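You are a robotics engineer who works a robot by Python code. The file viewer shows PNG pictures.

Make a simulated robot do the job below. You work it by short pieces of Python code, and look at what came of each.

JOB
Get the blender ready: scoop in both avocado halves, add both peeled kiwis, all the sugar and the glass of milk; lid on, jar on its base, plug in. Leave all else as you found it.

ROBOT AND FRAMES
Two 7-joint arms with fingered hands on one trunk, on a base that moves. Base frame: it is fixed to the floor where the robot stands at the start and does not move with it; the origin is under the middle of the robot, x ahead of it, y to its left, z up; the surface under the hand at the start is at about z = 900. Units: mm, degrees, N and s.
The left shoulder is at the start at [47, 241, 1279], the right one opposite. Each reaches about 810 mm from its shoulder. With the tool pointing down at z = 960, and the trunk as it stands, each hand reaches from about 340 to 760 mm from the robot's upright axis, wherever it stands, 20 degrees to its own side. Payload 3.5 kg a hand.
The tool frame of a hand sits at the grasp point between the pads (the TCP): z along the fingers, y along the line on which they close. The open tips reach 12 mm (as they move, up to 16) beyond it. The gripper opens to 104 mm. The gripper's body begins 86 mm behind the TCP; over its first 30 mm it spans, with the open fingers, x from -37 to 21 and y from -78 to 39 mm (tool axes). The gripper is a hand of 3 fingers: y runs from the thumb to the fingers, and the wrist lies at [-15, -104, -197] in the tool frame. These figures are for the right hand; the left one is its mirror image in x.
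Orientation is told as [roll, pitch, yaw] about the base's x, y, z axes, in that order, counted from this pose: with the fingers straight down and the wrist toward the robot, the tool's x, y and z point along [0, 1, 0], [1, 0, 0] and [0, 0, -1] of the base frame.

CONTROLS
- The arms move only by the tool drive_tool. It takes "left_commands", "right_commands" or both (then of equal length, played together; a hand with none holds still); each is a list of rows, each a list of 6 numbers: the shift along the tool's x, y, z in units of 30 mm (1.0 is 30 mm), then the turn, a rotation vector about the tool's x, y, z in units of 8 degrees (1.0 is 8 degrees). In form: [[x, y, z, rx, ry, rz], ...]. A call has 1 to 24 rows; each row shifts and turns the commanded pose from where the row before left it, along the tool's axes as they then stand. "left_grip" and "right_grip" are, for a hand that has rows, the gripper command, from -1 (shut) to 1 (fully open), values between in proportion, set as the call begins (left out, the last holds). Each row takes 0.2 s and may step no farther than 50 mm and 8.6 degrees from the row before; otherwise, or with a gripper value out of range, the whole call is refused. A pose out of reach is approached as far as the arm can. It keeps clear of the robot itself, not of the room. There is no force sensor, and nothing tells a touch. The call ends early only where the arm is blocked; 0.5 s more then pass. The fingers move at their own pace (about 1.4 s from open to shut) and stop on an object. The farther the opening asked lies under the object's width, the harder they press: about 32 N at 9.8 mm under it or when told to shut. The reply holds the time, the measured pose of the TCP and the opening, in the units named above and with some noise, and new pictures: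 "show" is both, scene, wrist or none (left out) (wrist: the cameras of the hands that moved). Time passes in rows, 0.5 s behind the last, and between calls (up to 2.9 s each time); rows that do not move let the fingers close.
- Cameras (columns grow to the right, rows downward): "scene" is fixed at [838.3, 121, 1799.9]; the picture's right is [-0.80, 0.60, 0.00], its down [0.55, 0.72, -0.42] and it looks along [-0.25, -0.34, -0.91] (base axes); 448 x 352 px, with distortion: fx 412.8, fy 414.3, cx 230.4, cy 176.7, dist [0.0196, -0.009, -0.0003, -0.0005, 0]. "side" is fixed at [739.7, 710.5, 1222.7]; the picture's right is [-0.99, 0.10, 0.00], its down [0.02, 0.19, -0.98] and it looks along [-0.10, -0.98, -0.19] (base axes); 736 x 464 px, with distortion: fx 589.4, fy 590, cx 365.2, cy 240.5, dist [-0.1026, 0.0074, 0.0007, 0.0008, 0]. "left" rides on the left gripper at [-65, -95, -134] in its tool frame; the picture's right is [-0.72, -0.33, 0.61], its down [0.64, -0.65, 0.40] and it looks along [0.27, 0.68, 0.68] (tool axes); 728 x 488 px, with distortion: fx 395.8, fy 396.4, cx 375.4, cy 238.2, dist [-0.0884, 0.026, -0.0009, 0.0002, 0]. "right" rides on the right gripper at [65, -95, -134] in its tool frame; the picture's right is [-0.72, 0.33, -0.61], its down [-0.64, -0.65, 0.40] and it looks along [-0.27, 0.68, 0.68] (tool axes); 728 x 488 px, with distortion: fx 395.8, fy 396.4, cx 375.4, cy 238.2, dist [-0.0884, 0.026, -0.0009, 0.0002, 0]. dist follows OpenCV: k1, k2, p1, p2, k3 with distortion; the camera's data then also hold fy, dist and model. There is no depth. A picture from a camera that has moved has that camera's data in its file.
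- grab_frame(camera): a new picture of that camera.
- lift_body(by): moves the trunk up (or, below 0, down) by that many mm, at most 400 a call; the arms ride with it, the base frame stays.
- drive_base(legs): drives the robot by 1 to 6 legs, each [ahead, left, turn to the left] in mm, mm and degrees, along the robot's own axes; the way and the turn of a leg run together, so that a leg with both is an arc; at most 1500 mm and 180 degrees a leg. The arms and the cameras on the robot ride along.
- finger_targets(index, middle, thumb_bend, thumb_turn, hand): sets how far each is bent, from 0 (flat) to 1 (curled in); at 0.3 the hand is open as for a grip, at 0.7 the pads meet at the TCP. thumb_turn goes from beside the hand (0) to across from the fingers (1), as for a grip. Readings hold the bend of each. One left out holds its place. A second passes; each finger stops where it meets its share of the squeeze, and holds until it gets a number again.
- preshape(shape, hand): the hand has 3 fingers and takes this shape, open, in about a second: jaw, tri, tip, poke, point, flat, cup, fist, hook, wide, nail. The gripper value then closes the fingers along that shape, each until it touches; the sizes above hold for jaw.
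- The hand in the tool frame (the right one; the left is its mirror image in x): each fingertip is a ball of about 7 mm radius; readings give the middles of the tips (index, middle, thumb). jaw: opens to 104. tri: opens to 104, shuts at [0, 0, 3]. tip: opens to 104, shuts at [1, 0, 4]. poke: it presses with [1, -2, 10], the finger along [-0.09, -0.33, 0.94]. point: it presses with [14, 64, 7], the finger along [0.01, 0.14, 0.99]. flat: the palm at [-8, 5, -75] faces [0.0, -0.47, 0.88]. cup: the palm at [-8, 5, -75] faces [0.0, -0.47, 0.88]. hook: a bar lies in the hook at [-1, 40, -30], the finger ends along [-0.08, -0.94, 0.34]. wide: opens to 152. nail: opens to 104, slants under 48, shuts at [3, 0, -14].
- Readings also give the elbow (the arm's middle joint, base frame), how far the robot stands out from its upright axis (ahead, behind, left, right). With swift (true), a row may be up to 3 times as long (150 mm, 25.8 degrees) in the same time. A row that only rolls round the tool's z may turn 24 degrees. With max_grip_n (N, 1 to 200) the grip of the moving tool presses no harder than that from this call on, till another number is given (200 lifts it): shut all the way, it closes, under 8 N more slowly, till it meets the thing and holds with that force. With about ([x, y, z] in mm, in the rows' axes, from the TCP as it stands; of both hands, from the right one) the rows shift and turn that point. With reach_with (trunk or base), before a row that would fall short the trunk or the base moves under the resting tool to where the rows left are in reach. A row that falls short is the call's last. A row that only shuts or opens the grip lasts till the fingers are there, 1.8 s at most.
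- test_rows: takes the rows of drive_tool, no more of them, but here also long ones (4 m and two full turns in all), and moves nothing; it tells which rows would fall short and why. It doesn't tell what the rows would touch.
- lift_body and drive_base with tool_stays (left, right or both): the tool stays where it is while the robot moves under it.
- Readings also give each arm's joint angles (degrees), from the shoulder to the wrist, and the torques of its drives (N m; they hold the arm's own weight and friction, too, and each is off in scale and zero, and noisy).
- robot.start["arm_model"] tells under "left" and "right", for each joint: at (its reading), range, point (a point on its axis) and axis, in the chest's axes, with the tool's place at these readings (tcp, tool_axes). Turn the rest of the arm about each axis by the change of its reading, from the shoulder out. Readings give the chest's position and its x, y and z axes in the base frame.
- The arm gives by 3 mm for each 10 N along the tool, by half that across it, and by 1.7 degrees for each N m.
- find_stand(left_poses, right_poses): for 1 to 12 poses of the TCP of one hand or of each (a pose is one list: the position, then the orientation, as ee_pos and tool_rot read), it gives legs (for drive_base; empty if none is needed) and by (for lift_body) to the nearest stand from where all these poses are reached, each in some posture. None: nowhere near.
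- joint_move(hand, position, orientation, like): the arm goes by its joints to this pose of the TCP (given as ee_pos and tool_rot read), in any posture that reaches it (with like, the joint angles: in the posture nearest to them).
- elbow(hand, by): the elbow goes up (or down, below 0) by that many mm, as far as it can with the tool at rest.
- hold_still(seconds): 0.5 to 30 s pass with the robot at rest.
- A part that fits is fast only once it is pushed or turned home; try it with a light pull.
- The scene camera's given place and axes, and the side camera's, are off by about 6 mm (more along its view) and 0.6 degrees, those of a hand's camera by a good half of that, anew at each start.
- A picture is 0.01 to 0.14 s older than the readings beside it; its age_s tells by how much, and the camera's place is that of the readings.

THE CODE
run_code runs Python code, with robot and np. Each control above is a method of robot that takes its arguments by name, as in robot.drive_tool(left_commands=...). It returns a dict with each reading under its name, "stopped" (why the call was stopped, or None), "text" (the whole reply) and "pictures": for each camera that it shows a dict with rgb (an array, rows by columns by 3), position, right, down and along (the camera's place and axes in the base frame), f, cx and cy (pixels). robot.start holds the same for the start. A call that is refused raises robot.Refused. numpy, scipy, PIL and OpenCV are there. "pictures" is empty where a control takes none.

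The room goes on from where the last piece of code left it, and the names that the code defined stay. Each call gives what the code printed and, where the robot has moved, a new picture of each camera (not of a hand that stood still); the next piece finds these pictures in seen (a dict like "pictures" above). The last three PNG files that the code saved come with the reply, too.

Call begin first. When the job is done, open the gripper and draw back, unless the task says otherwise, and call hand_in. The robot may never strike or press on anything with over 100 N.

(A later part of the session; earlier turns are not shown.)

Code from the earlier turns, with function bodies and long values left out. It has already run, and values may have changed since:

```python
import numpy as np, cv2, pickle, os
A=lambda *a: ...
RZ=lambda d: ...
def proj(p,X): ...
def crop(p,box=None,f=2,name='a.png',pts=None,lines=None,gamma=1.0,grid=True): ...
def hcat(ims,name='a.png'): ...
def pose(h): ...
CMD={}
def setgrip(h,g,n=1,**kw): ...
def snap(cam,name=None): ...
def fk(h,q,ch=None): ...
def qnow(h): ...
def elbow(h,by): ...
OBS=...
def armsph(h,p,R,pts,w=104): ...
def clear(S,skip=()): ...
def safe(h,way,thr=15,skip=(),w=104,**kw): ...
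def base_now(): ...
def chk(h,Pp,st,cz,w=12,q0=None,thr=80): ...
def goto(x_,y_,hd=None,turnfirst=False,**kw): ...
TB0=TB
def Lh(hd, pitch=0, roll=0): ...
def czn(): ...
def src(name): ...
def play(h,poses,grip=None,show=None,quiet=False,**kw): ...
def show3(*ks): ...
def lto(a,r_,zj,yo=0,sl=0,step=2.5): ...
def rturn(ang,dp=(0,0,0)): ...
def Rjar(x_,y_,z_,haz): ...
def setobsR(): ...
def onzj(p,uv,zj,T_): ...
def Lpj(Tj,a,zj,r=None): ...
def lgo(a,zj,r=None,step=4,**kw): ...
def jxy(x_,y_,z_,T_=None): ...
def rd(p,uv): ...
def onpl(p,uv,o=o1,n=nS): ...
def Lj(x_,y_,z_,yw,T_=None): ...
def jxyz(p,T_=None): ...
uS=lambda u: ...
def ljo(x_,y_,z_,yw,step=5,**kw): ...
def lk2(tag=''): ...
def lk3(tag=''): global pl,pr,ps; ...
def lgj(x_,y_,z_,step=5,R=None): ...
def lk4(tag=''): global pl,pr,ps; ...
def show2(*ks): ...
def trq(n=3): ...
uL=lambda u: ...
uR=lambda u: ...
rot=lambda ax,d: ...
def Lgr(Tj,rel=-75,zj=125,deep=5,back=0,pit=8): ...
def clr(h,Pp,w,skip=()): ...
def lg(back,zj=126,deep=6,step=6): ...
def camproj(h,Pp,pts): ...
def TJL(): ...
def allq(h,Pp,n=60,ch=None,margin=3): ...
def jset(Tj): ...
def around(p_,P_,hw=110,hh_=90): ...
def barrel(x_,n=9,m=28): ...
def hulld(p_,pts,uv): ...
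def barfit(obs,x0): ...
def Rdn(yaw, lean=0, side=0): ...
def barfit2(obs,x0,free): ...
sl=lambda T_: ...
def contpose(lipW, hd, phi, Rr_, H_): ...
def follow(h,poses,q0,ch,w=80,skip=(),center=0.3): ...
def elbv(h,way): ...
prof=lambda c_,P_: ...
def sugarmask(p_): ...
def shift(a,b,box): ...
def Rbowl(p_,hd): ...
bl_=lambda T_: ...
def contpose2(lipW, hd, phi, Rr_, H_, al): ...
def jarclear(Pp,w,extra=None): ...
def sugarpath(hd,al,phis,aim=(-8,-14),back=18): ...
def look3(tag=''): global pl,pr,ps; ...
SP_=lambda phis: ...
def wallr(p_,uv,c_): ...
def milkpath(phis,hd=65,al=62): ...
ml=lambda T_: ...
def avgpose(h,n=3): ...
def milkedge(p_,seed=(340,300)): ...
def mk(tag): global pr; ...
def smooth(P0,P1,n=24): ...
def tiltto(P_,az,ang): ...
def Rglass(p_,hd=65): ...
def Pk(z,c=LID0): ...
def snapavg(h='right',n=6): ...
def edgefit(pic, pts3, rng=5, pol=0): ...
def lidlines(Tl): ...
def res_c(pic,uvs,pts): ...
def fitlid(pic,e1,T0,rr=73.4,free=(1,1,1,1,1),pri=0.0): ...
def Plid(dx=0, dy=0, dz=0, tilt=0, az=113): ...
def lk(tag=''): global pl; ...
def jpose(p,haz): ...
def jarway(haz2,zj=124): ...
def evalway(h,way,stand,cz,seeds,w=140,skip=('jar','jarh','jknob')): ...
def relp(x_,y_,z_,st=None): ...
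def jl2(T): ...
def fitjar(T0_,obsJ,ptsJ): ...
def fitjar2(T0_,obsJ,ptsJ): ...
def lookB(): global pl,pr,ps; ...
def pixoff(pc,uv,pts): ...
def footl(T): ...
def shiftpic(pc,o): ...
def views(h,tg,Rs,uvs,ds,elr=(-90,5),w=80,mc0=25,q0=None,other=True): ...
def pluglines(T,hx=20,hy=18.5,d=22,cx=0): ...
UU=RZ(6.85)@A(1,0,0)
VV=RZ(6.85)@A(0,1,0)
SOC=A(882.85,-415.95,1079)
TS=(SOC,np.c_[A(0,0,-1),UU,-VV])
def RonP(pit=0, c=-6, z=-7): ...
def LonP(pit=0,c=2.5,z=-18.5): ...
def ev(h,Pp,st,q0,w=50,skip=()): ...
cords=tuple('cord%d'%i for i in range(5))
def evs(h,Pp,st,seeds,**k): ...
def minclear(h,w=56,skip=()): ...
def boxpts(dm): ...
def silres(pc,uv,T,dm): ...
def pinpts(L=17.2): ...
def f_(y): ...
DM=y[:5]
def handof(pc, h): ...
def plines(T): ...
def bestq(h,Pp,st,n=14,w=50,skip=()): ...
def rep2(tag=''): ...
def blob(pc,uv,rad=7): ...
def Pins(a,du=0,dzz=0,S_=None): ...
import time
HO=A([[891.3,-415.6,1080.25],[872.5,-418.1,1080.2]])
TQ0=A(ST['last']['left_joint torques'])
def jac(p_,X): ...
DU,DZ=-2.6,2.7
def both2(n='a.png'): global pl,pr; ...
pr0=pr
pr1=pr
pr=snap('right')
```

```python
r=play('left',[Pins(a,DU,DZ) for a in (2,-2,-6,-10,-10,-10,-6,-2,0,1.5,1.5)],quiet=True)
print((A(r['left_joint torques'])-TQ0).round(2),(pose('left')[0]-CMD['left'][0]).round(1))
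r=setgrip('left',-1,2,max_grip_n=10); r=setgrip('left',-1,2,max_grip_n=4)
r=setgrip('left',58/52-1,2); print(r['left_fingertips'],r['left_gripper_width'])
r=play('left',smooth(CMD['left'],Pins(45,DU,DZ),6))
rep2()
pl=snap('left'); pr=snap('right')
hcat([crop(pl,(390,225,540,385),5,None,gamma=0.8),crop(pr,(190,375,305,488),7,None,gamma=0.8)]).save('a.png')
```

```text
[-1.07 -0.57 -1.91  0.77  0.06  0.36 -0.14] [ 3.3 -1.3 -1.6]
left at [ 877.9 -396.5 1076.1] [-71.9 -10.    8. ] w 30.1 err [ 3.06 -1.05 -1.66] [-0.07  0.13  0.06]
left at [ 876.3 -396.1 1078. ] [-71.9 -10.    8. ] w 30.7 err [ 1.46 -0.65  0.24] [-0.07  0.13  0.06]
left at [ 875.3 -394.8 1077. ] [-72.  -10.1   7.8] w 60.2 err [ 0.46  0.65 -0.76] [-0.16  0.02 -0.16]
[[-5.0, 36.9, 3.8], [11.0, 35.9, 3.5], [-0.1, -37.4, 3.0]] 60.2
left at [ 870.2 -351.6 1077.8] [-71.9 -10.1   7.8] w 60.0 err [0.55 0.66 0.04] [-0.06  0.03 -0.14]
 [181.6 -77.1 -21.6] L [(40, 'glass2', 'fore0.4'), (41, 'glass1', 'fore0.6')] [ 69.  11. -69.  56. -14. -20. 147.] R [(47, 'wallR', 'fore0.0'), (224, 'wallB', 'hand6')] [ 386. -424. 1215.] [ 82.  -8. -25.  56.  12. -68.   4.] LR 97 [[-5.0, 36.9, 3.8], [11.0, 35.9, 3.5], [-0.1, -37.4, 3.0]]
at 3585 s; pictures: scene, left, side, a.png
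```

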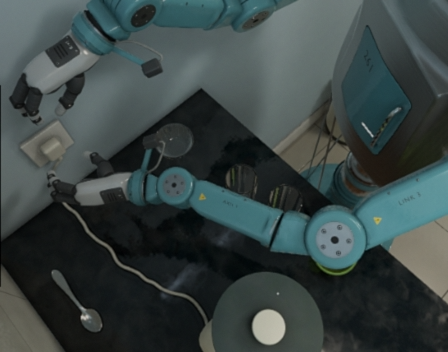

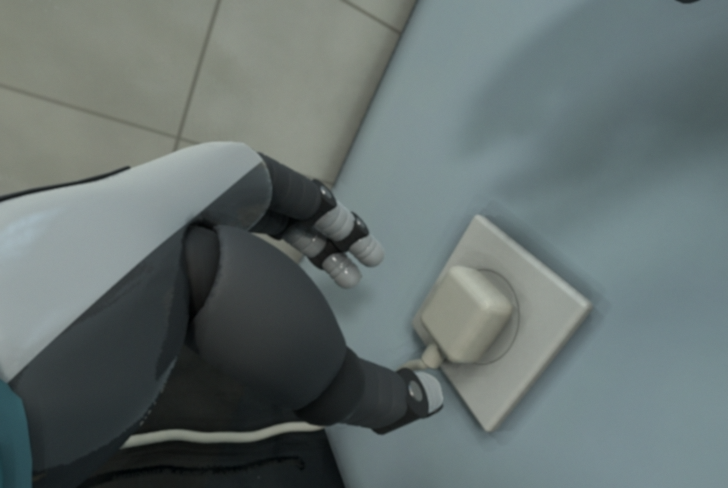

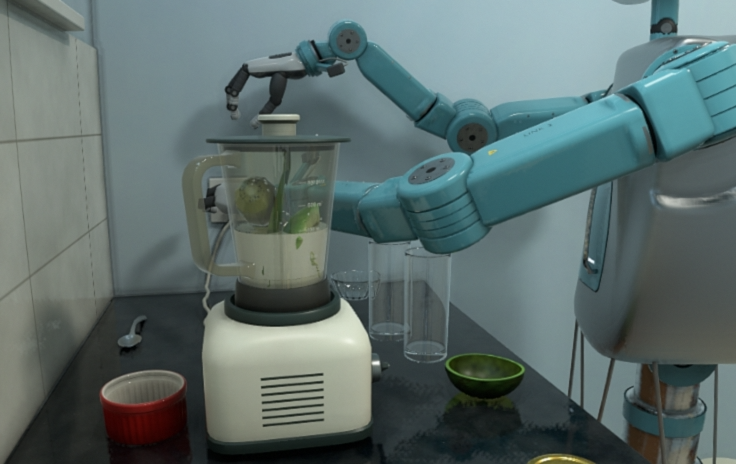

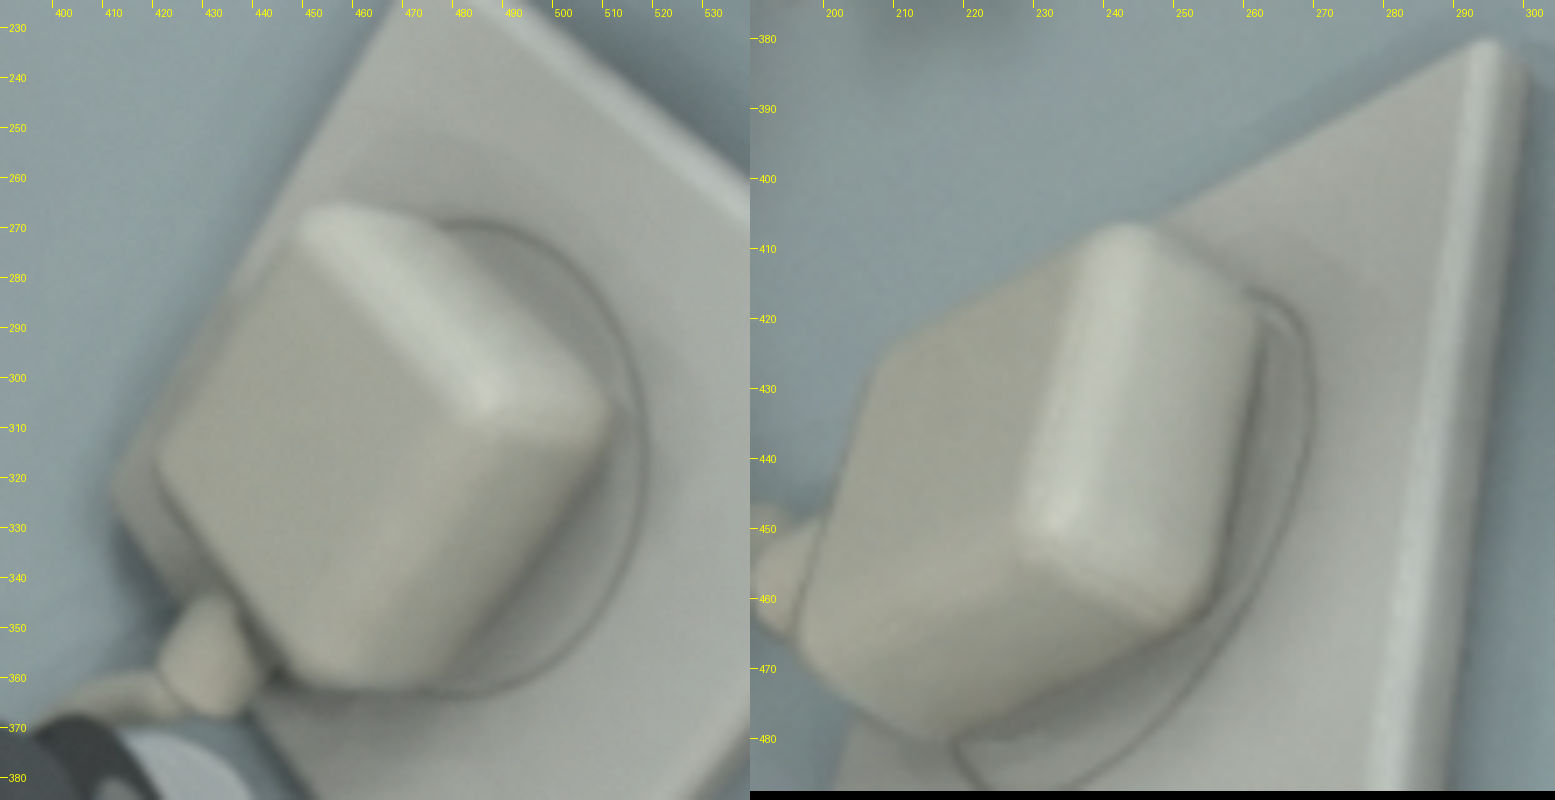

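```python
r=setgrip('left',-1,1,max_grip_n=30); print(r['left_fingertips'])
tips_=A(r['left_fingertips']); RL_=CMD['left'][1]
back_=SOC+UU*(-1)+A(0,0,1.2)+VV*23.8
tw=tips_@RL_.T; print(tw@VV,tw@UU,tw[:,2])
cen_=tw.mean(0)
def Ppress(g):
    p_=back_-cen_; p_=p_+VV*(g+7-((p_+tw-back_)@VV).min()); return (p_,RL_)
print(Ppress(8)[0],CMD['left'][0])
r=play('left',smooth(CMD['left'],Ppress(8),4),quiet=True); TQ1=A(r['left_joint torques'])
pr2=snap('right')
for g in (3,-2,-7,-12,-17,-21):
    r=play('left',[Ppress(g)]*2,quiet=True)
    dq=(A(r['left_joint torques'])-TQ1).round(2)
    print(g,dq,(pose('left')[0]-CMD['left'][0]).round(1),r['left_fingertips'])
    if abs(dq[1])>14 or r.get('bad'): break
pr3=snap('right'); pl3=snap('left')
r=play('left',[Ppress(x_) for x_ in np.linspace(g,25,8)])
pr=snap('right')
hcat([crop(p_,(190,375,305,488),5.5,None,gamma=0.8) for p_ in (pr2,pr3,pr)]).save('a.png')
```

```text
left at [ 870.2 -351.7 1077.7] [-72.  -10.1   7.8] w 0.0 err [ 0.55  0.56 -0.06] [-0.16  0.02 -0.16]
[[-6.0, 2.4, 4.3], [11.4, 2.7, 3.6], [0.2, -6.6, 3.6]]
[-5.92  0.22 -3.48] [ 1.71  4.76 -6.2 ] [  4.72 -11.29  -2.45]
[ 876.44 -371.67 1083.21] [ 869.65 -352.26 1077.76]
3 [ 0.15 -0.08  0.39  0.13 -0.14  0.04  0.08] [-0.5 -1.   0.7] [[-6.9, 2.8, 3.7], [9.9, 0.6, 3.4], [1.5, -0.6, 1.5]]
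-2 [ 0.3  -2.29 -0.1   1.62 -0.07  0.45  0.01] [-0.2  3.2  0.7] [[-6.6, 0.7, 3.1], [9.9, 0.6, 3.4], [1.5, -0.6, 1.5]]
-7 [ 0.38 -4.99 -0.46  2.34 -0.13  0.78 -0.02] [2.6 8.7 1. ] [[-6.1, 0.1, 3.2], [9.9, 0.6, 3.4], [1.4, -2.2, 1.7]]
-12 [ 0.29 -9.38 -1.67  4.45 -0.11  1.64 -0.08] [ 3.7 12.5  0.5] [[-5.6, -0.7, 1.5], [9.9, 0.6, 3.4], [1.5, -1.8, 0.9]]
!! deflected [ 4.78 17.5   0.39] [-0.45 -0.02  0.59]
-17 [ -1.01 -12.34  -2.91   5.74  -0.02   2.45  -0.16] [ 4.8 17.5  0.4] [[-5.8, -3.2, 1.8], [9.9, 0.6, 3.4], [1.5, -1.8, 0.9]]
left at [ 873.4 -354.3 1082.7] [-71.9 -10.1   7.8] w 0.0 err [-1.01  0.5  -0.51] [-0.06  0.03 -0.14]
at 3593 s; pictures: scene, left, side, a.png
```

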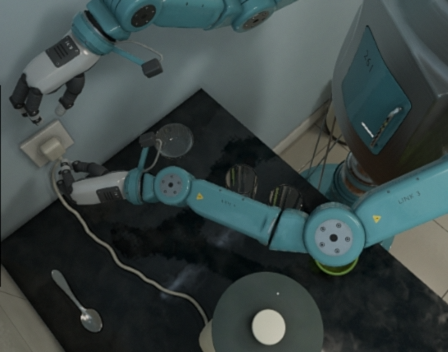

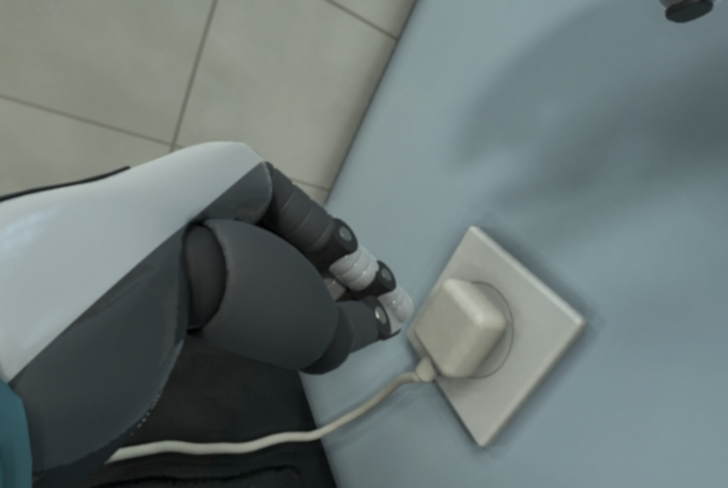

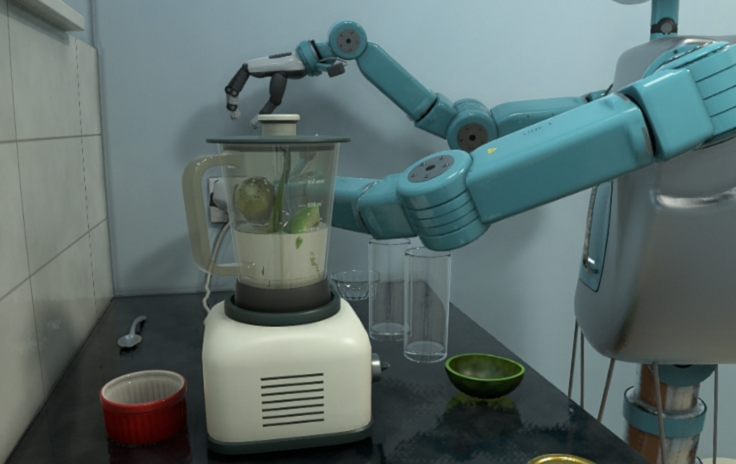

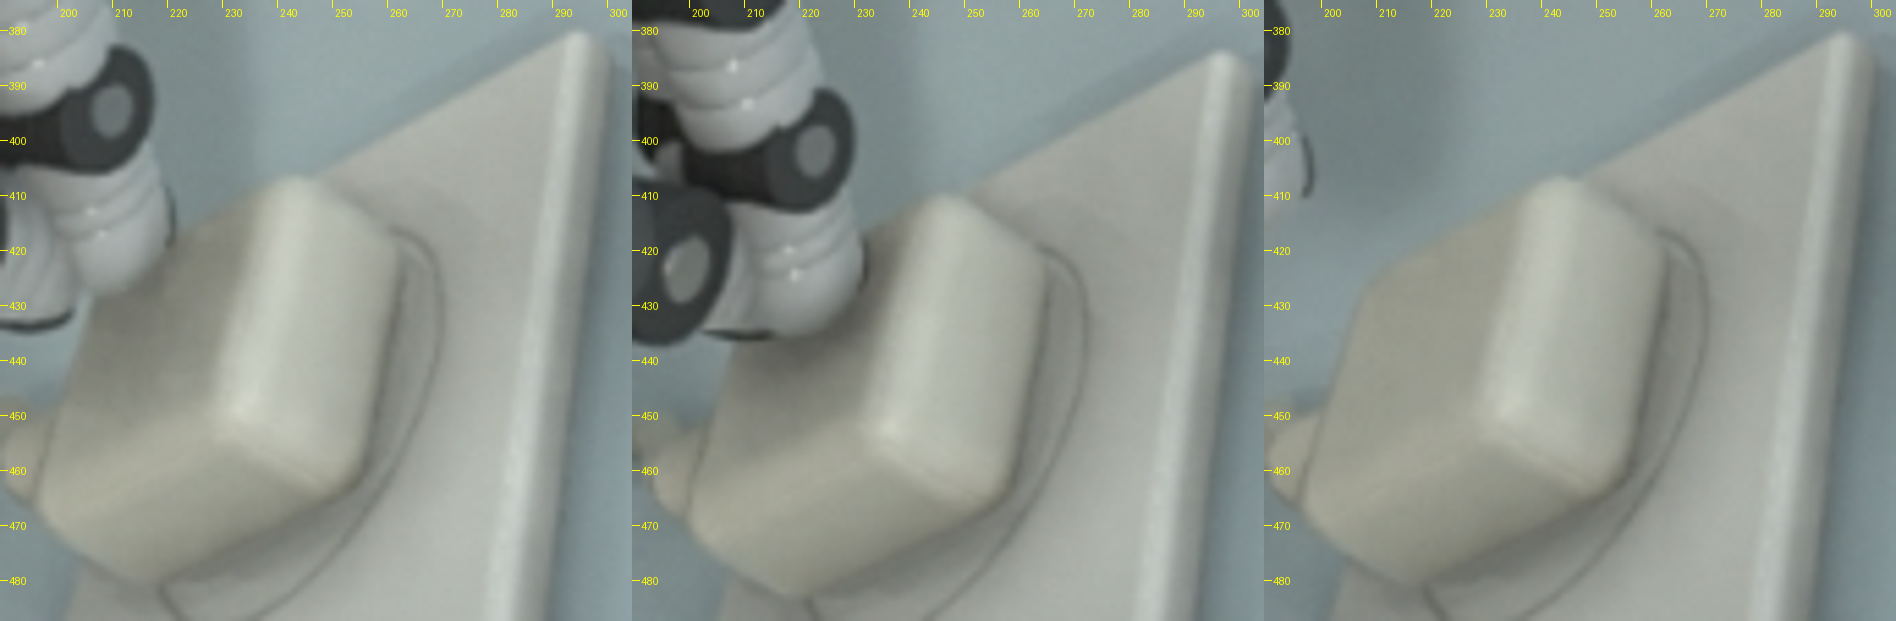

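```python
print(DM)
uvh=proj(pr,HO); obs=A([[245.7+.8,438.2],[240.1+.8,464.2]]); sh=(obs-uvh).mean(0); print(uvh,sh)
Jr=jac(pr,HO.mean(0)); d2=np.linalg.solve(Jr[:,[0,2]],sh); c0=HO.mean(0)+UU*d2[0]+A(0,0,d2[1])
ims=[crop(pr,(185,385,290,488),8,None,gamma=0.8,lines=plines((c0+VV*g_,TS[1]))) for g_ in (0,3)]
hcat(ims).save('a.png')
```

```text
[-19.99  19.94  18.42  23.83   6.23]
[[248.89 438.93]
 [243.31 464.85]] [-2.4  -0.69]
at 3593 s; pictures: a.png
```

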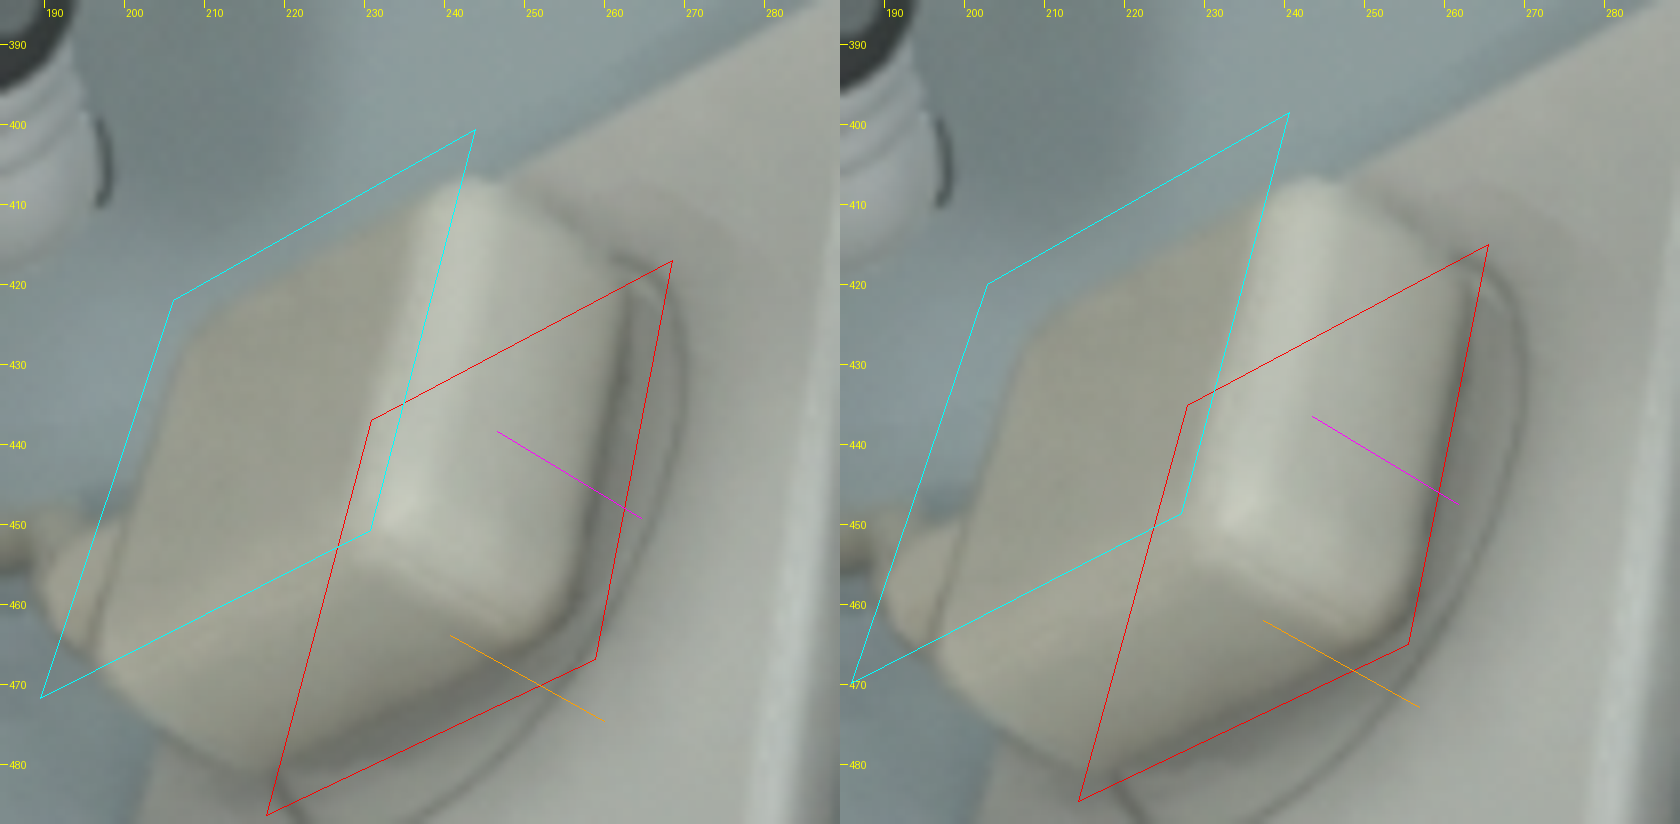

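```python
print(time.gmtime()[3:6])
r=safe('right',[(A(800,-325,1310),Rdn(-8,36,-8))],thr=25,skip=cords,w=30); rep2()
r=safe('left',[(CMD['left'][0]+A(-8,25,25),None),(A(850,-300,1150),None)],thr=20,skip=cords+('wallR',),w=10); rep2()
def ride(x,y,hd,n=8,dz=0,wl=20,wr=30):
    b=base_now(); out=[]
    for t in np.linspace(0,1,n+1):
        Rz=RZ((hd-b[2])*t); p0=A(b[0],b[1],0); p1=p0+t*(A(x,y,dz)-p0); o=[]
        for h,w in (('left',wl),('right',wr)):
            S_=[(p1+Rz@(c-p0),r_,nm) for c,r_,nm in armsph(h,*fk(h,qnow(h))[:3],w)]
            cl=clear(S_,cords); o.append(sorted([(v[0],k,v[1]) for k,v in cl.items()])[:2])
        print(round(t,2),*o)
ride(20,20,-21.6)
src('goto'); src('drive'); src('Ltop'); print(TB0); print({k:v for k,v in OBS.items() if k not in cords})
```

```text
(12, 56, 4)
right at [ 798.8 -323.1 1310.4] [ -8.5 -35.8  -7.8] w 18.5 err [-1.2  1.9  0.4] [-0.37  0.25 -0.09]
 [181.6 -77.  -21.6] L [(45, 'glass2', 'fore0.4'), (46, 'glass1', 'fore0.6')] [ 69.  10. -68.  54. -12. -19. 144.] R [(20, 'wallR', 'fore0.0'), (267, 'jar', 'hand12')] [ 379. -451. 1227.] [ 85.  -2. -41.  78.   8. -80.  31.] LR 109 [[-6.1, 1.1, 3.0], [9.9, 0.6, 3.4], [1.8, -1.3, 1.1]]
Traceback (most recent call last):
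  File "code892", line 3, in <module>
    r=safe('left',[(CMD['left'][0]+A(-8,25,25),None),(A(850,-300,1150),None)],thr=20,skip=cords+('wallR',),w=10); rep2()
  File "code44", line 10, in safe
    if bad or worst>3: raise RuntimeError('unsafe %s ikerr %.1f q %s'%(bad,worst,np.round(q)))
                       ^^^^^^^^^^^^^^^^^^^^^^^^^^^^^^^^^^^^^^^^^^^^^^^^^^^^^^^^^^^^^^^^^^^^^^^
RuntimeError: unsafe {'jar': (19, 'fore0.2')} ikerr 0.0 q [ 74.  26. -73.  81.   3. -33. 140.]
at 3595 s; pictures: scene, right, side
```

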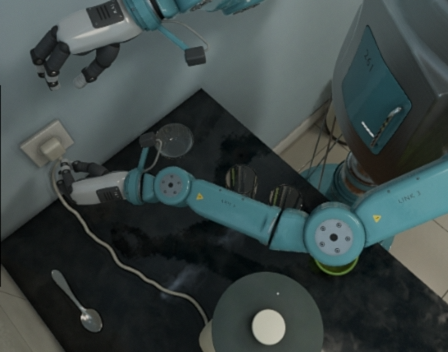

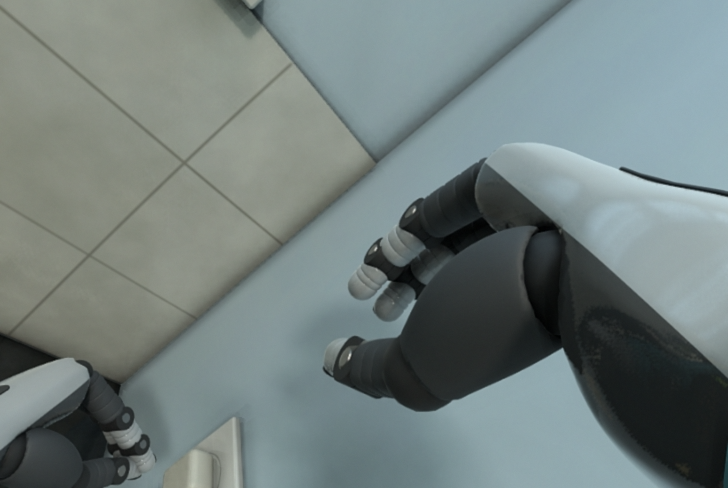

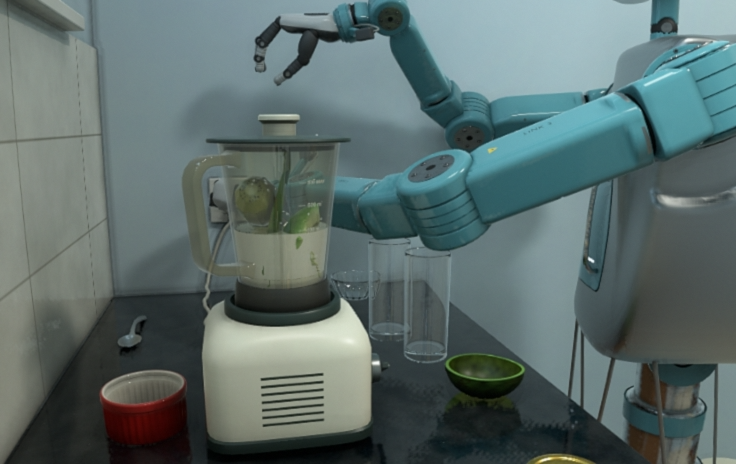

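```python
r=elbow('right',-35); rep2()
r=safe('left',[(CMD['left'][0]+A(-10,10,15),None),(A(850,-335,1140),None)],thr=25,skip=cords+('wallR',),w=10); rep2()
def ride(x,y,hd,n=8,dz=0,wl=20,wr=30):
    b=base_now(); out=[]
    for t in np.linspace(0,1,n+1):
        Rz=RZ((hd-b[2])*t); p0=A(b[0],b[1],0); p1=p0+t*(A(x,y,dz)-p0); o=[]
        for h,w in (('left',wl),('right',wr)):
            S_=[(p1+Rz@(c-p0),r_,nm) for c,r_,nm in armsph(h,*fk(h,qnow(h))[:3],w)]
            cl=clear(S_,cords); o.append(sorted([(v[0],k,v[1]) for k,v in cl.items()])[:2])
        print(round(t,2),*o)
ride(0,20,-21.6)
src('goto'); src('drive'); src('Ltop'); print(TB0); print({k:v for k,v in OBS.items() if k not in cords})
```

```text
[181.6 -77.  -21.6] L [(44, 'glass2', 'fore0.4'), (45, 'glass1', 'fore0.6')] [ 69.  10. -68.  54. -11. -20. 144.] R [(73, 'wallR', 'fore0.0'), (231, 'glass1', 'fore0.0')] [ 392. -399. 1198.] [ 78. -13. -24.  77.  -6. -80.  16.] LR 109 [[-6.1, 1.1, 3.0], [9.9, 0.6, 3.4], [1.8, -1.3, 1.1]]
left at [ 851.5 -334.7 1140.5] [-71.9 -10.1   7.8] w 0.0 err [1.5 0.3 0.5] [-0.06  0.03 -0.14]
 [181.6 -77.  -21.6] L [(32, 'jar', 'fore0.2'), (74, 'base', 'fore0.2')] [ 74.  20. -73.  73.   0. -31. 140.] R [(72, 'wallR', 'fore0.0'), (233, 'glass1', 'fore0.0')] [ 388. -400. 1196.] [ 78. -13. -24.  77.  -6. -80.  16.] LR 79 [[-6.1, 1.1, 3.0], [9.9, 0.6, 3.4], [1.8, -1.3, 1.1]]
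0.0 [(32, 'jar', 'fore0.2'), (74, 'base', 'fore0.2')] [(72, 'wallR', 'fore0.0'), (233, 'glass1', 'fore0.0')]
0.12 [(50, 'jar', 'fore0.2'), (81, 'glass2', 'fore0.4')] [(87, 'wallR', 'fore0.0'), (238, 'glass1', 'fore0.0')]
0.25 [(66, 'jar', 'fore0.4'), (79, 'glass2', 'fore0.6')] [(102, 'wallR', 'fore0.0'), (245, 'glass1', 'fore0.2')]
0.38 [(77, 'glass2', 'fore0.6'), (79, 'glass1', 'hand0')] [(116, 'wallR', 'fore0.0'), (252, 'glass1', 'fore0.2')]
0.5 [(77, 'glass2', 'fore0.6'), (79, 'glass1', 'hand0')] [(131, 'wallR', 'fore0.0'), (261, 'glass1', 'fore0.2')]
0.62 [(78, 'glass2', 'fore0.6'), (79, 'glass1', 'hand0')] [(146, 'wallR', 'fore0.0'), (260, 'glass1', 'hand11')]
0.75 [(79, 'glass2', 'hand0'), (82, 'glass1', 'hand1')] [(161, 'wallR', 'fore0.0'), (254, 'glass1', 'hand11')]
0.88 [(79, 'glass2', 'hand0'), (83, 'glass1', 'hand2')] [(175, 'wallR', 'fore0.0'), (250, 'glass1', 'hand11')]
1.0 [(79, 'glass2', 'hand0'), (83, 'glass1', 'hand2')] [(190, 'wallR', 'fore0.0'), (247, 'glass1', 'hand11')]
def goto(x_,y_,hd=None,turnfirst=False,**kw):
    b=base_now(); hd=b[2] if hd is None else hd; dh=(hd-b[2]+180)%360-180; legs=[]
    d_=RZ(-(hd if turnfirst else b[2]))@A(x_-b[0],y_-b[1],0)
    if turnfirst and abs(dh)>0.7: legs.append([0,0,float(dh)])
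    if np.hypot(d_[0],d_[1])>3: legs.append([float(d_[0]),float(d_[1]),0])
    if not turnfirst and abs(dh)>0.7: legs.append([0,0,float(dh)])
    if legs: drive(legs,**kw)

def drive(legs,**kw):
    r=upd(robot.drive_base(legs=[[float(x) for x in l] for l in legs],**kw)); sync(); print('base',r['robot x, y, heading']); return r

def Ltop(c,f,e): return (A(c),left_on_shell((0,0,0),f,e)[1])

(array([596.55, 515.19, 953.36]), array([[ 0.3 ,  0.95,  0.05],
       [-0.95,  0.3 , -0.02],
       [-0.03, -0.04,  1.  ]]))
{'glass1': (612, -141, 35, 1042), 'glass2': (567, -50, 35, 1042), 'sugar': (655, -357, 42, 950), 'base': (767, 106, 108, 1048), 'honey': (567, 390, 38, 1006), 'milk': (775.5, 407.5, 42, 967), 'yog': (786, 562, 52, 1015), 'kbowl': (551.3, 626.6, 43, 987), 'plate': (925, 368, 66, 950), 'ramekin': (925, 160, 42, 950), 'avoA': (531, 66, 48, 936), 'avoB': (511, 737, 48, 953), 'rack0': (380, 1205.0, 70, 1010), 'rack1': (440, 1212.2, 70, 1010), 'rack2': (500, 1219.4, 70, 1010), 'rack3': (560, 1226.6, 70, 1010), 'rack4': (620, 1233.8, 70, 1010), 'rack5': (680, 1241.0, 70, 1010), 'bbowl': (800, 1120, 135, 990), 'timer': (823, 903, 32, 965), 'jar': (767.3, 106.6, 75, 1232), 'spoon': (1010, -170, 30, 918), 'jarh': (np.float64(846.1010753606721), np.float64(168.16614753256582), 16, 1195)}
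at 3597 s; pictures: scene, left, side
```

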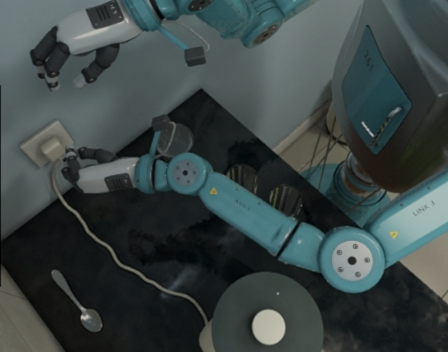

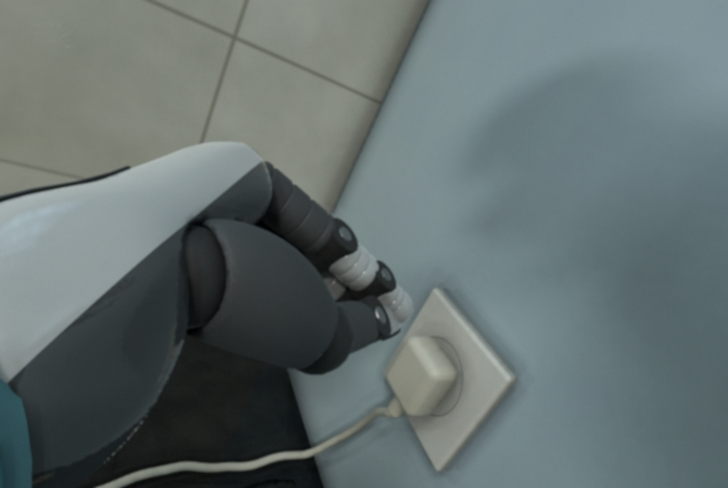

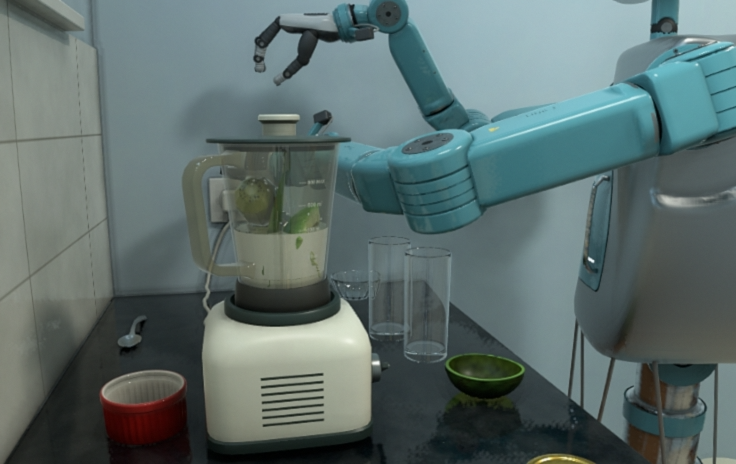

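```python
goto(-20,30); rep2()
print(CMD['left'][0],CMD['right'][0],czn())
src('left_on_shell'); src('jm'); src('chk'); src('Lh')
```

```text
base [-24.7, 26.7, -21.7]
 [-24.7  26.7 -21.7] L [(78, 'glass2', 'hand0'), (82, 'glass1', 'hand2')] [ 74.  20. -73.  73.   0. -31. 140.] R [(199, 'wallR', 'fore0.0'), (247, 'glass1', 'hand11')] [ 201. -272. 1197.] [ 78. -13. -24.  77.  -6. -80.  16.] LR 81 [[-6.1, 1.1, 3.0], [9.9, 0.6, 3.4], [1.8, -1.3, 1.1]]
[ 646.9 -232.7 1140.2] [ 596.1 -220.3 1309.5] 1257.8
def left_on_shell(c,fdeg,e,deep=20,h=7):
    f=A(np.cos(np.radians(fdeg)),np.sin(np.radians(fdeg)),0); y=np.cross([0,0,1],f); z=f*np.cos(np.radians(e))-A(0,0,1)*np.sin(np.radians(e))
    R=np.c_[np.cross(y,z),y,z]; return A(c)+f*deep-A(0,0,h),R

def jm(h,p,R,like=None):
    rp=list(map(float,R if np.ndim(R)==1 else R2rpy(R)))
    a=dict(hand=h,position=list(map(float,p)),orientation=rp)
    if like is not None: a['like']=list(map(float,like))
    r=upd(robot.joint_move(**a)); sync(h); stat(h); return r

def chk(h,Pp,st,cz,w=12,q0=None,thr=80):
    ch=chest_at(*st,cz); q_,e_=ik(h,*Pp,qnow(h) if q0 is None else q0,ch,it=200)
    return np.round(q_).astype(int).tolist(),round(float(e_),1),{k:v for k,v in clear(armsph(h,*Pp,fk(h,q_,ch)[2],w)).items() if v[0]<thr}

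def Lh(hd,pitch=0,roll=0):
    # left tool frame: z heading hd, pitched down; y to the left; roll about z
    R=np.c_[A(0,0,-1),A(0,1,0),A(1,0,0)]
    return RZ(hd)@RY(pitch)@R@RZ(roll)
at 3599 s; pictures: scene, right, left, side
```

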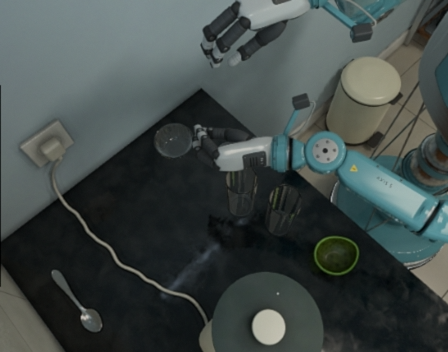

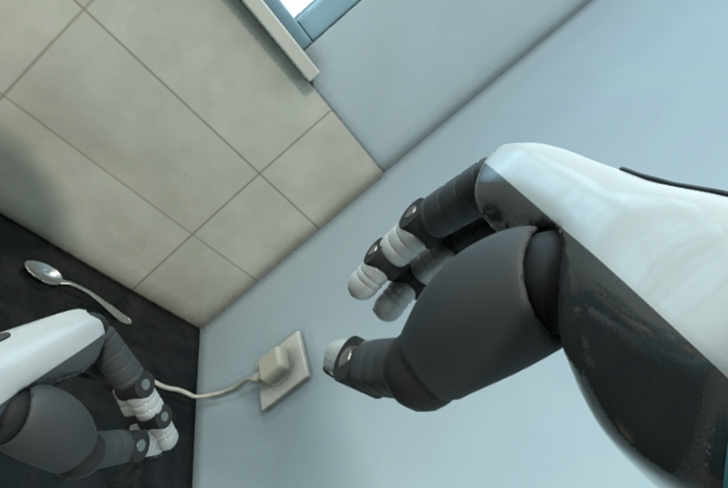

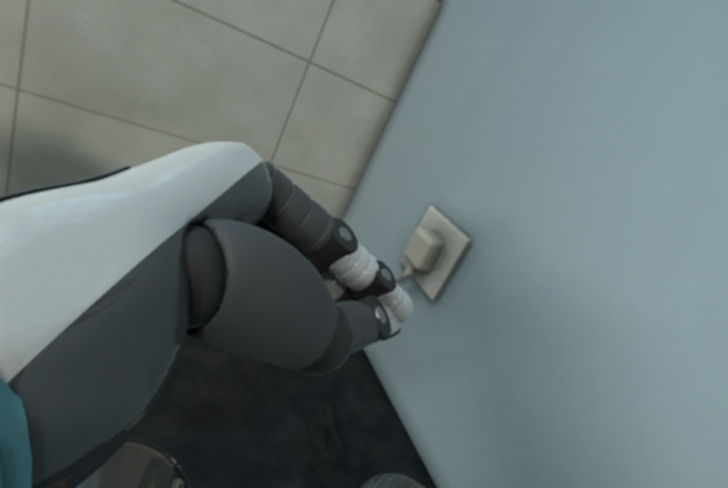

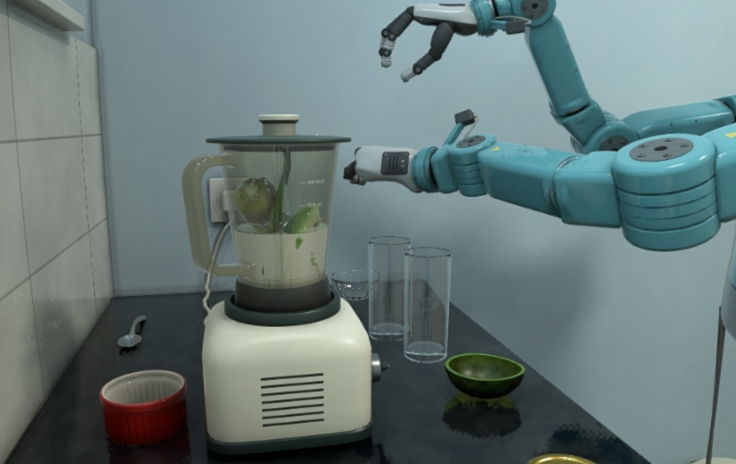

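```python
r=safe('left',[(A(600,-130,1180),Lh(-50,30,-10)),(A(530,0,1190),Rdn(-15,25,0))],thr=40,skip=cords,w=20); rep2()
r=safe('right',[(A(480,-230,1250),Rdn(-15,25,0))],thr=40,skip=cords,w=30); rep2()
```

```text
left at [ 531.     0.3 1191.2] [  0.3 -25.3 -15. ] w 0.0 err [1.  0.3 1.2] [ 0.18 -0.36  0.13]
 [-24.9  26.8 -21.7] L [(135, 'glass2', 'hand11'), (146, 'jar', 'hand7')] [ 98.  46. -78. 128.  38. -94.  80.] R [(200, 'wallR', 'fore0.0'), (248, 'glass1', 'hand11')] [ 200. -274. 1195.] [ 79. -13. -24.  77.  -6. -80.  16.] LR 95 [[-6.1, 1.1, 3.0], [9.9, 0.6, 3.4], [1.8, -1.3, 1.1]]
right at [ 479.5 -231.4 1249.9] [  0.  -25.5 -15.1] w 18.5 err [-0.5 -1.4 -0.1] [-0.13 -0.48 -0.1 ]
 [-25.   26.8 -21.7] L [(135, 'glass2', 'hand11'), (145, 'jar', 'hand7')] [ 97.  46. -78. 127.  37. -94.  81.] R [(112, 'wallR', 'fore0.0'), (229, 'glass1', 'hand8')] [ 155. -361. 1168.] [  73.    7.  -37.  108.   14. -104.   38.] LR 65 [[-6.1, 1.1, 3.0], [9.9, 0.6, 3.4], [1.8, -1.3, 1.1]]
at 3605 s; pictures: scene, right, left, side
```

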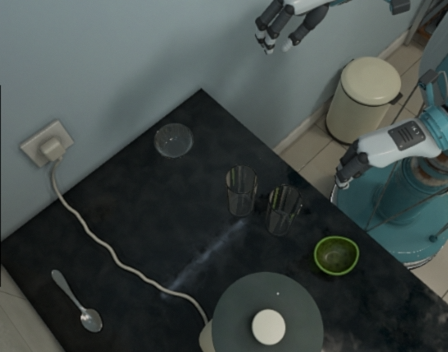

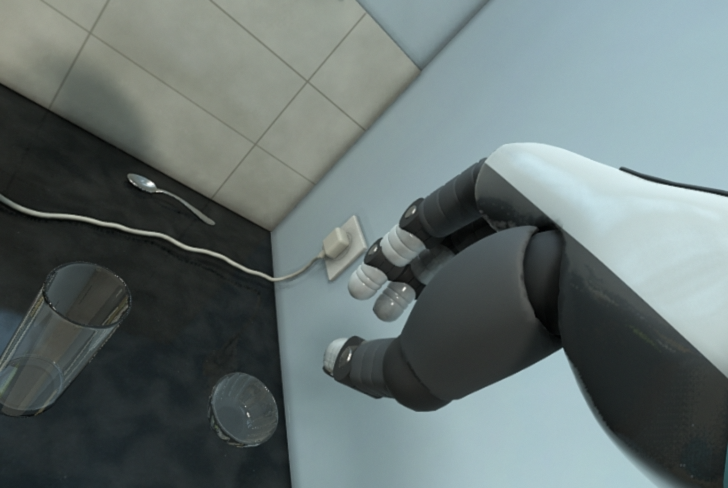

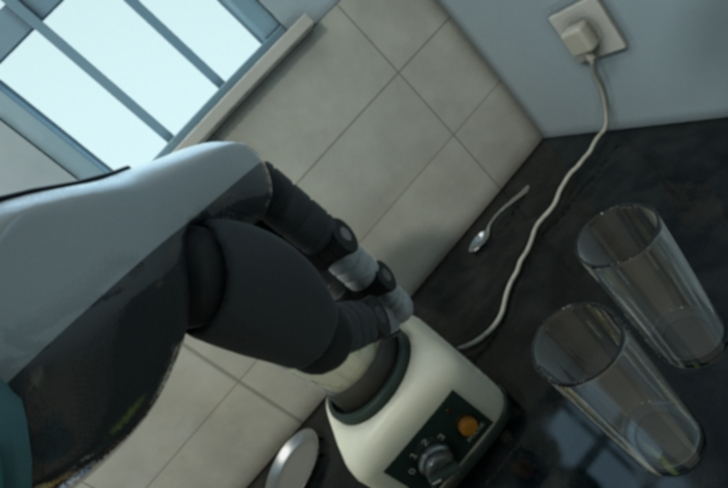

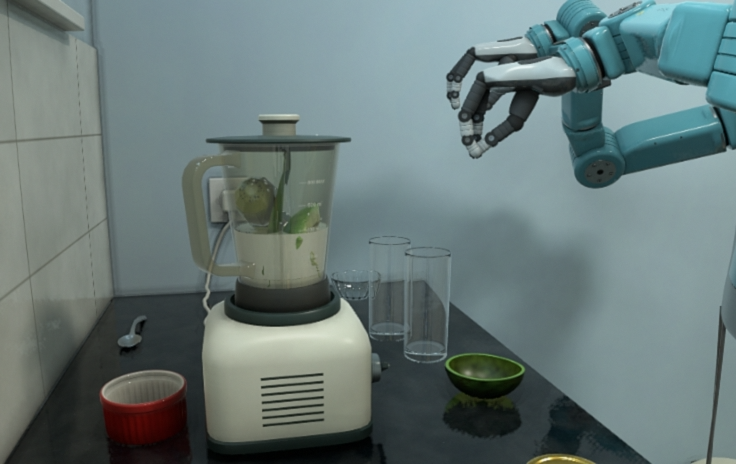

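```python
ride(-80,120,-21.7,3); 
goto(-80,120); 
ride(-80,120,7,3)
goto(-80,120,7); rep2()
b=base_now(); bw=lambda a_,l_,z_: A(b[0],b[1],0)+RZ(b[2])@A(a_,l_,z_)
r=safe('right',[(bw(470,-250,1230),Rdn(b[2],25,0))],thr=40,skip=cords,w=30)
r=safe('left',[(bw(500,220,1170),Rdn(b[2],15,0))],thr=40,skip=cords,w=30); rep2()
ride(-20,420,7,4)
for Pp in [(A(508,735,940),Rdn(10,0,0)),(A(596,515,940),Rdn(13,0,0)),(A(550,625,1060),Rdn(13,0,0))]:
    print(chk('left',Pp,(-20,420,7),czn(),w=126))
```

```text
0.0 [(137, 'glass2', 'hand11'), (151, 'jar', 'hand6')] [(112, 'wallR', 'fore0.0'), (229, 'glass1', 'hand8')]
0.33 [(149, 'glass2', 'hand8'), (156, 'jar', 'hand6')] [(145, 'wallR', 'fore0.0'), (228, 'glass1', 'hand8')]
0.67 [(164, 'glass2', 'hand8'), (166, 'jar', 'hand6')] [(178, 'wallR', 'fore0.0'), (231, 'glass1', 'hand8')]
1.0 [(181, 'jar', 'hand6'), (184, 'glass2', 'hand8')] [(211, 'wallR', 'fore0.0'), (232, 'glass2', 'hand8')]
base [-81.1, 117.4, -21.9]
0.0 [(179, 'jar', 'hand6'), (183, 'glass2', 'hand8')] [(211, 'wallR', 'fore0.0'), (231, 'glass2', 'hand8')]
0.33 [(194, 'jar', 'hand6'), (219, 'base', 'hand8')] [(206, 'glass2', 'hand8'), (233, 'glass1', 'hand8')]
0.67 [(202, 'honey', 'hand8'), (250, 'jar', 'hand6')] [(182, 'jar', 'hand8'), (215, 'glass2', 'hand8')]
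1.0 [(197, 'honey', 'hand8'), (273, 'counter', 'hand11')] [(173, 'jar', 'hand8'), (221, 'glass2', 'fore0.0')]
base [-80.0, 122.0, 7.1]
 [-80.  122.    7.1] L [(197, 'honey', 'hand8'), (266, 'counter', 'hand11')] [ 97.  46. -78. 127.  38. -93.  80.] R [(172, 'jar', 'hand8'), (223, 'glass2', 'fore0.0')] [ 277. -131. 1167.] [  73.    7.  -36.  107.   14. -104.   37.] LR 66 [[-6.1, 1.1, 3.0], [9.9, 0.6, 3.4], [1.8, -1.3, 1.1]]
right at [ 416.   -68.6 1229.7] [  0.  -25.2   7.3] w 18.5 err [-1.3  -0.61 -0.3 ] [ 0.03 -0.2   0.2 ]
left at [ 388.9  400.7 1168.9] [  0.1 -15.3   6.7] w 0.0 err [-0.07 -1.41 -1.1 ] [ 0.13 -0.29 -0.37]
 [-80.  122.    7.1] L [(187, 'honey', 'hand8'), (253, 'counter', 'hand11')] [ 96.  59. -74. 129.  52. -84.  68.] R [(137, 'wallR', 'fore0.0'), (201, 'glass2', 'hand8')] [ 175. -332. 1174.] [  64.   50.  -25.  138.   44. -103.   50.] LR 287 [[-6.1, 1.1, 3.0], [9.9, 0.6, 3.4], [1.8, -1.3, 1.1]]
0.0 [(192, 'honey', 'hand8'), (255, 'counter', 'hand11')] [(137, 'wallR', 'fore0.0'), (201, 'glass2', 'hand8')]
0.25 [(198, 'honey', 'hand8'), (226, 'kbowl', 'hand8')] [(200, 'glass2', 'hand8'), (209, 'wallR', 'fore0.0')]
0.5 [(192, 'kbowl', 'hand8'), (223, 'honey', 'hand8')] [(209, 'jar', 'hand7'), (218, 'glass2', 'hand8')]
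0.75 [(179, 'kbowl', 'hand8'), (217, 'avoB', 'hand8')] [(197, 'jar', 'hand7'), (245, 'base', 'hand8')]
1.0 [(183, 'kbowl', 'hand8'), (204, 'avoB', 'hand8')] [(205, 'jar', 'hand7'), (240, 'glass2', 'fore0.0')]
([76, 49, -86, 99, 42, -61, 64], 0.0, {'counter': (22, 'hand8'), 'kbowl': (51, 'hand5'), 'avoB': (0, 'hand7')})
([79, 6, -87, 63, 40, -69, 72], 0.0, {'counter': (22, 'hand8'), 'honey': (56, 'hand9'), 'yog': (59, 'hand8'), 'kbowl': (55, 'hand4')})
([89, 30, -81, 93, 51, -81, 68], 0.0, {'kbowl': (59, 'hand8')})
at 3612 s; pictures: scene, right, left, side
```

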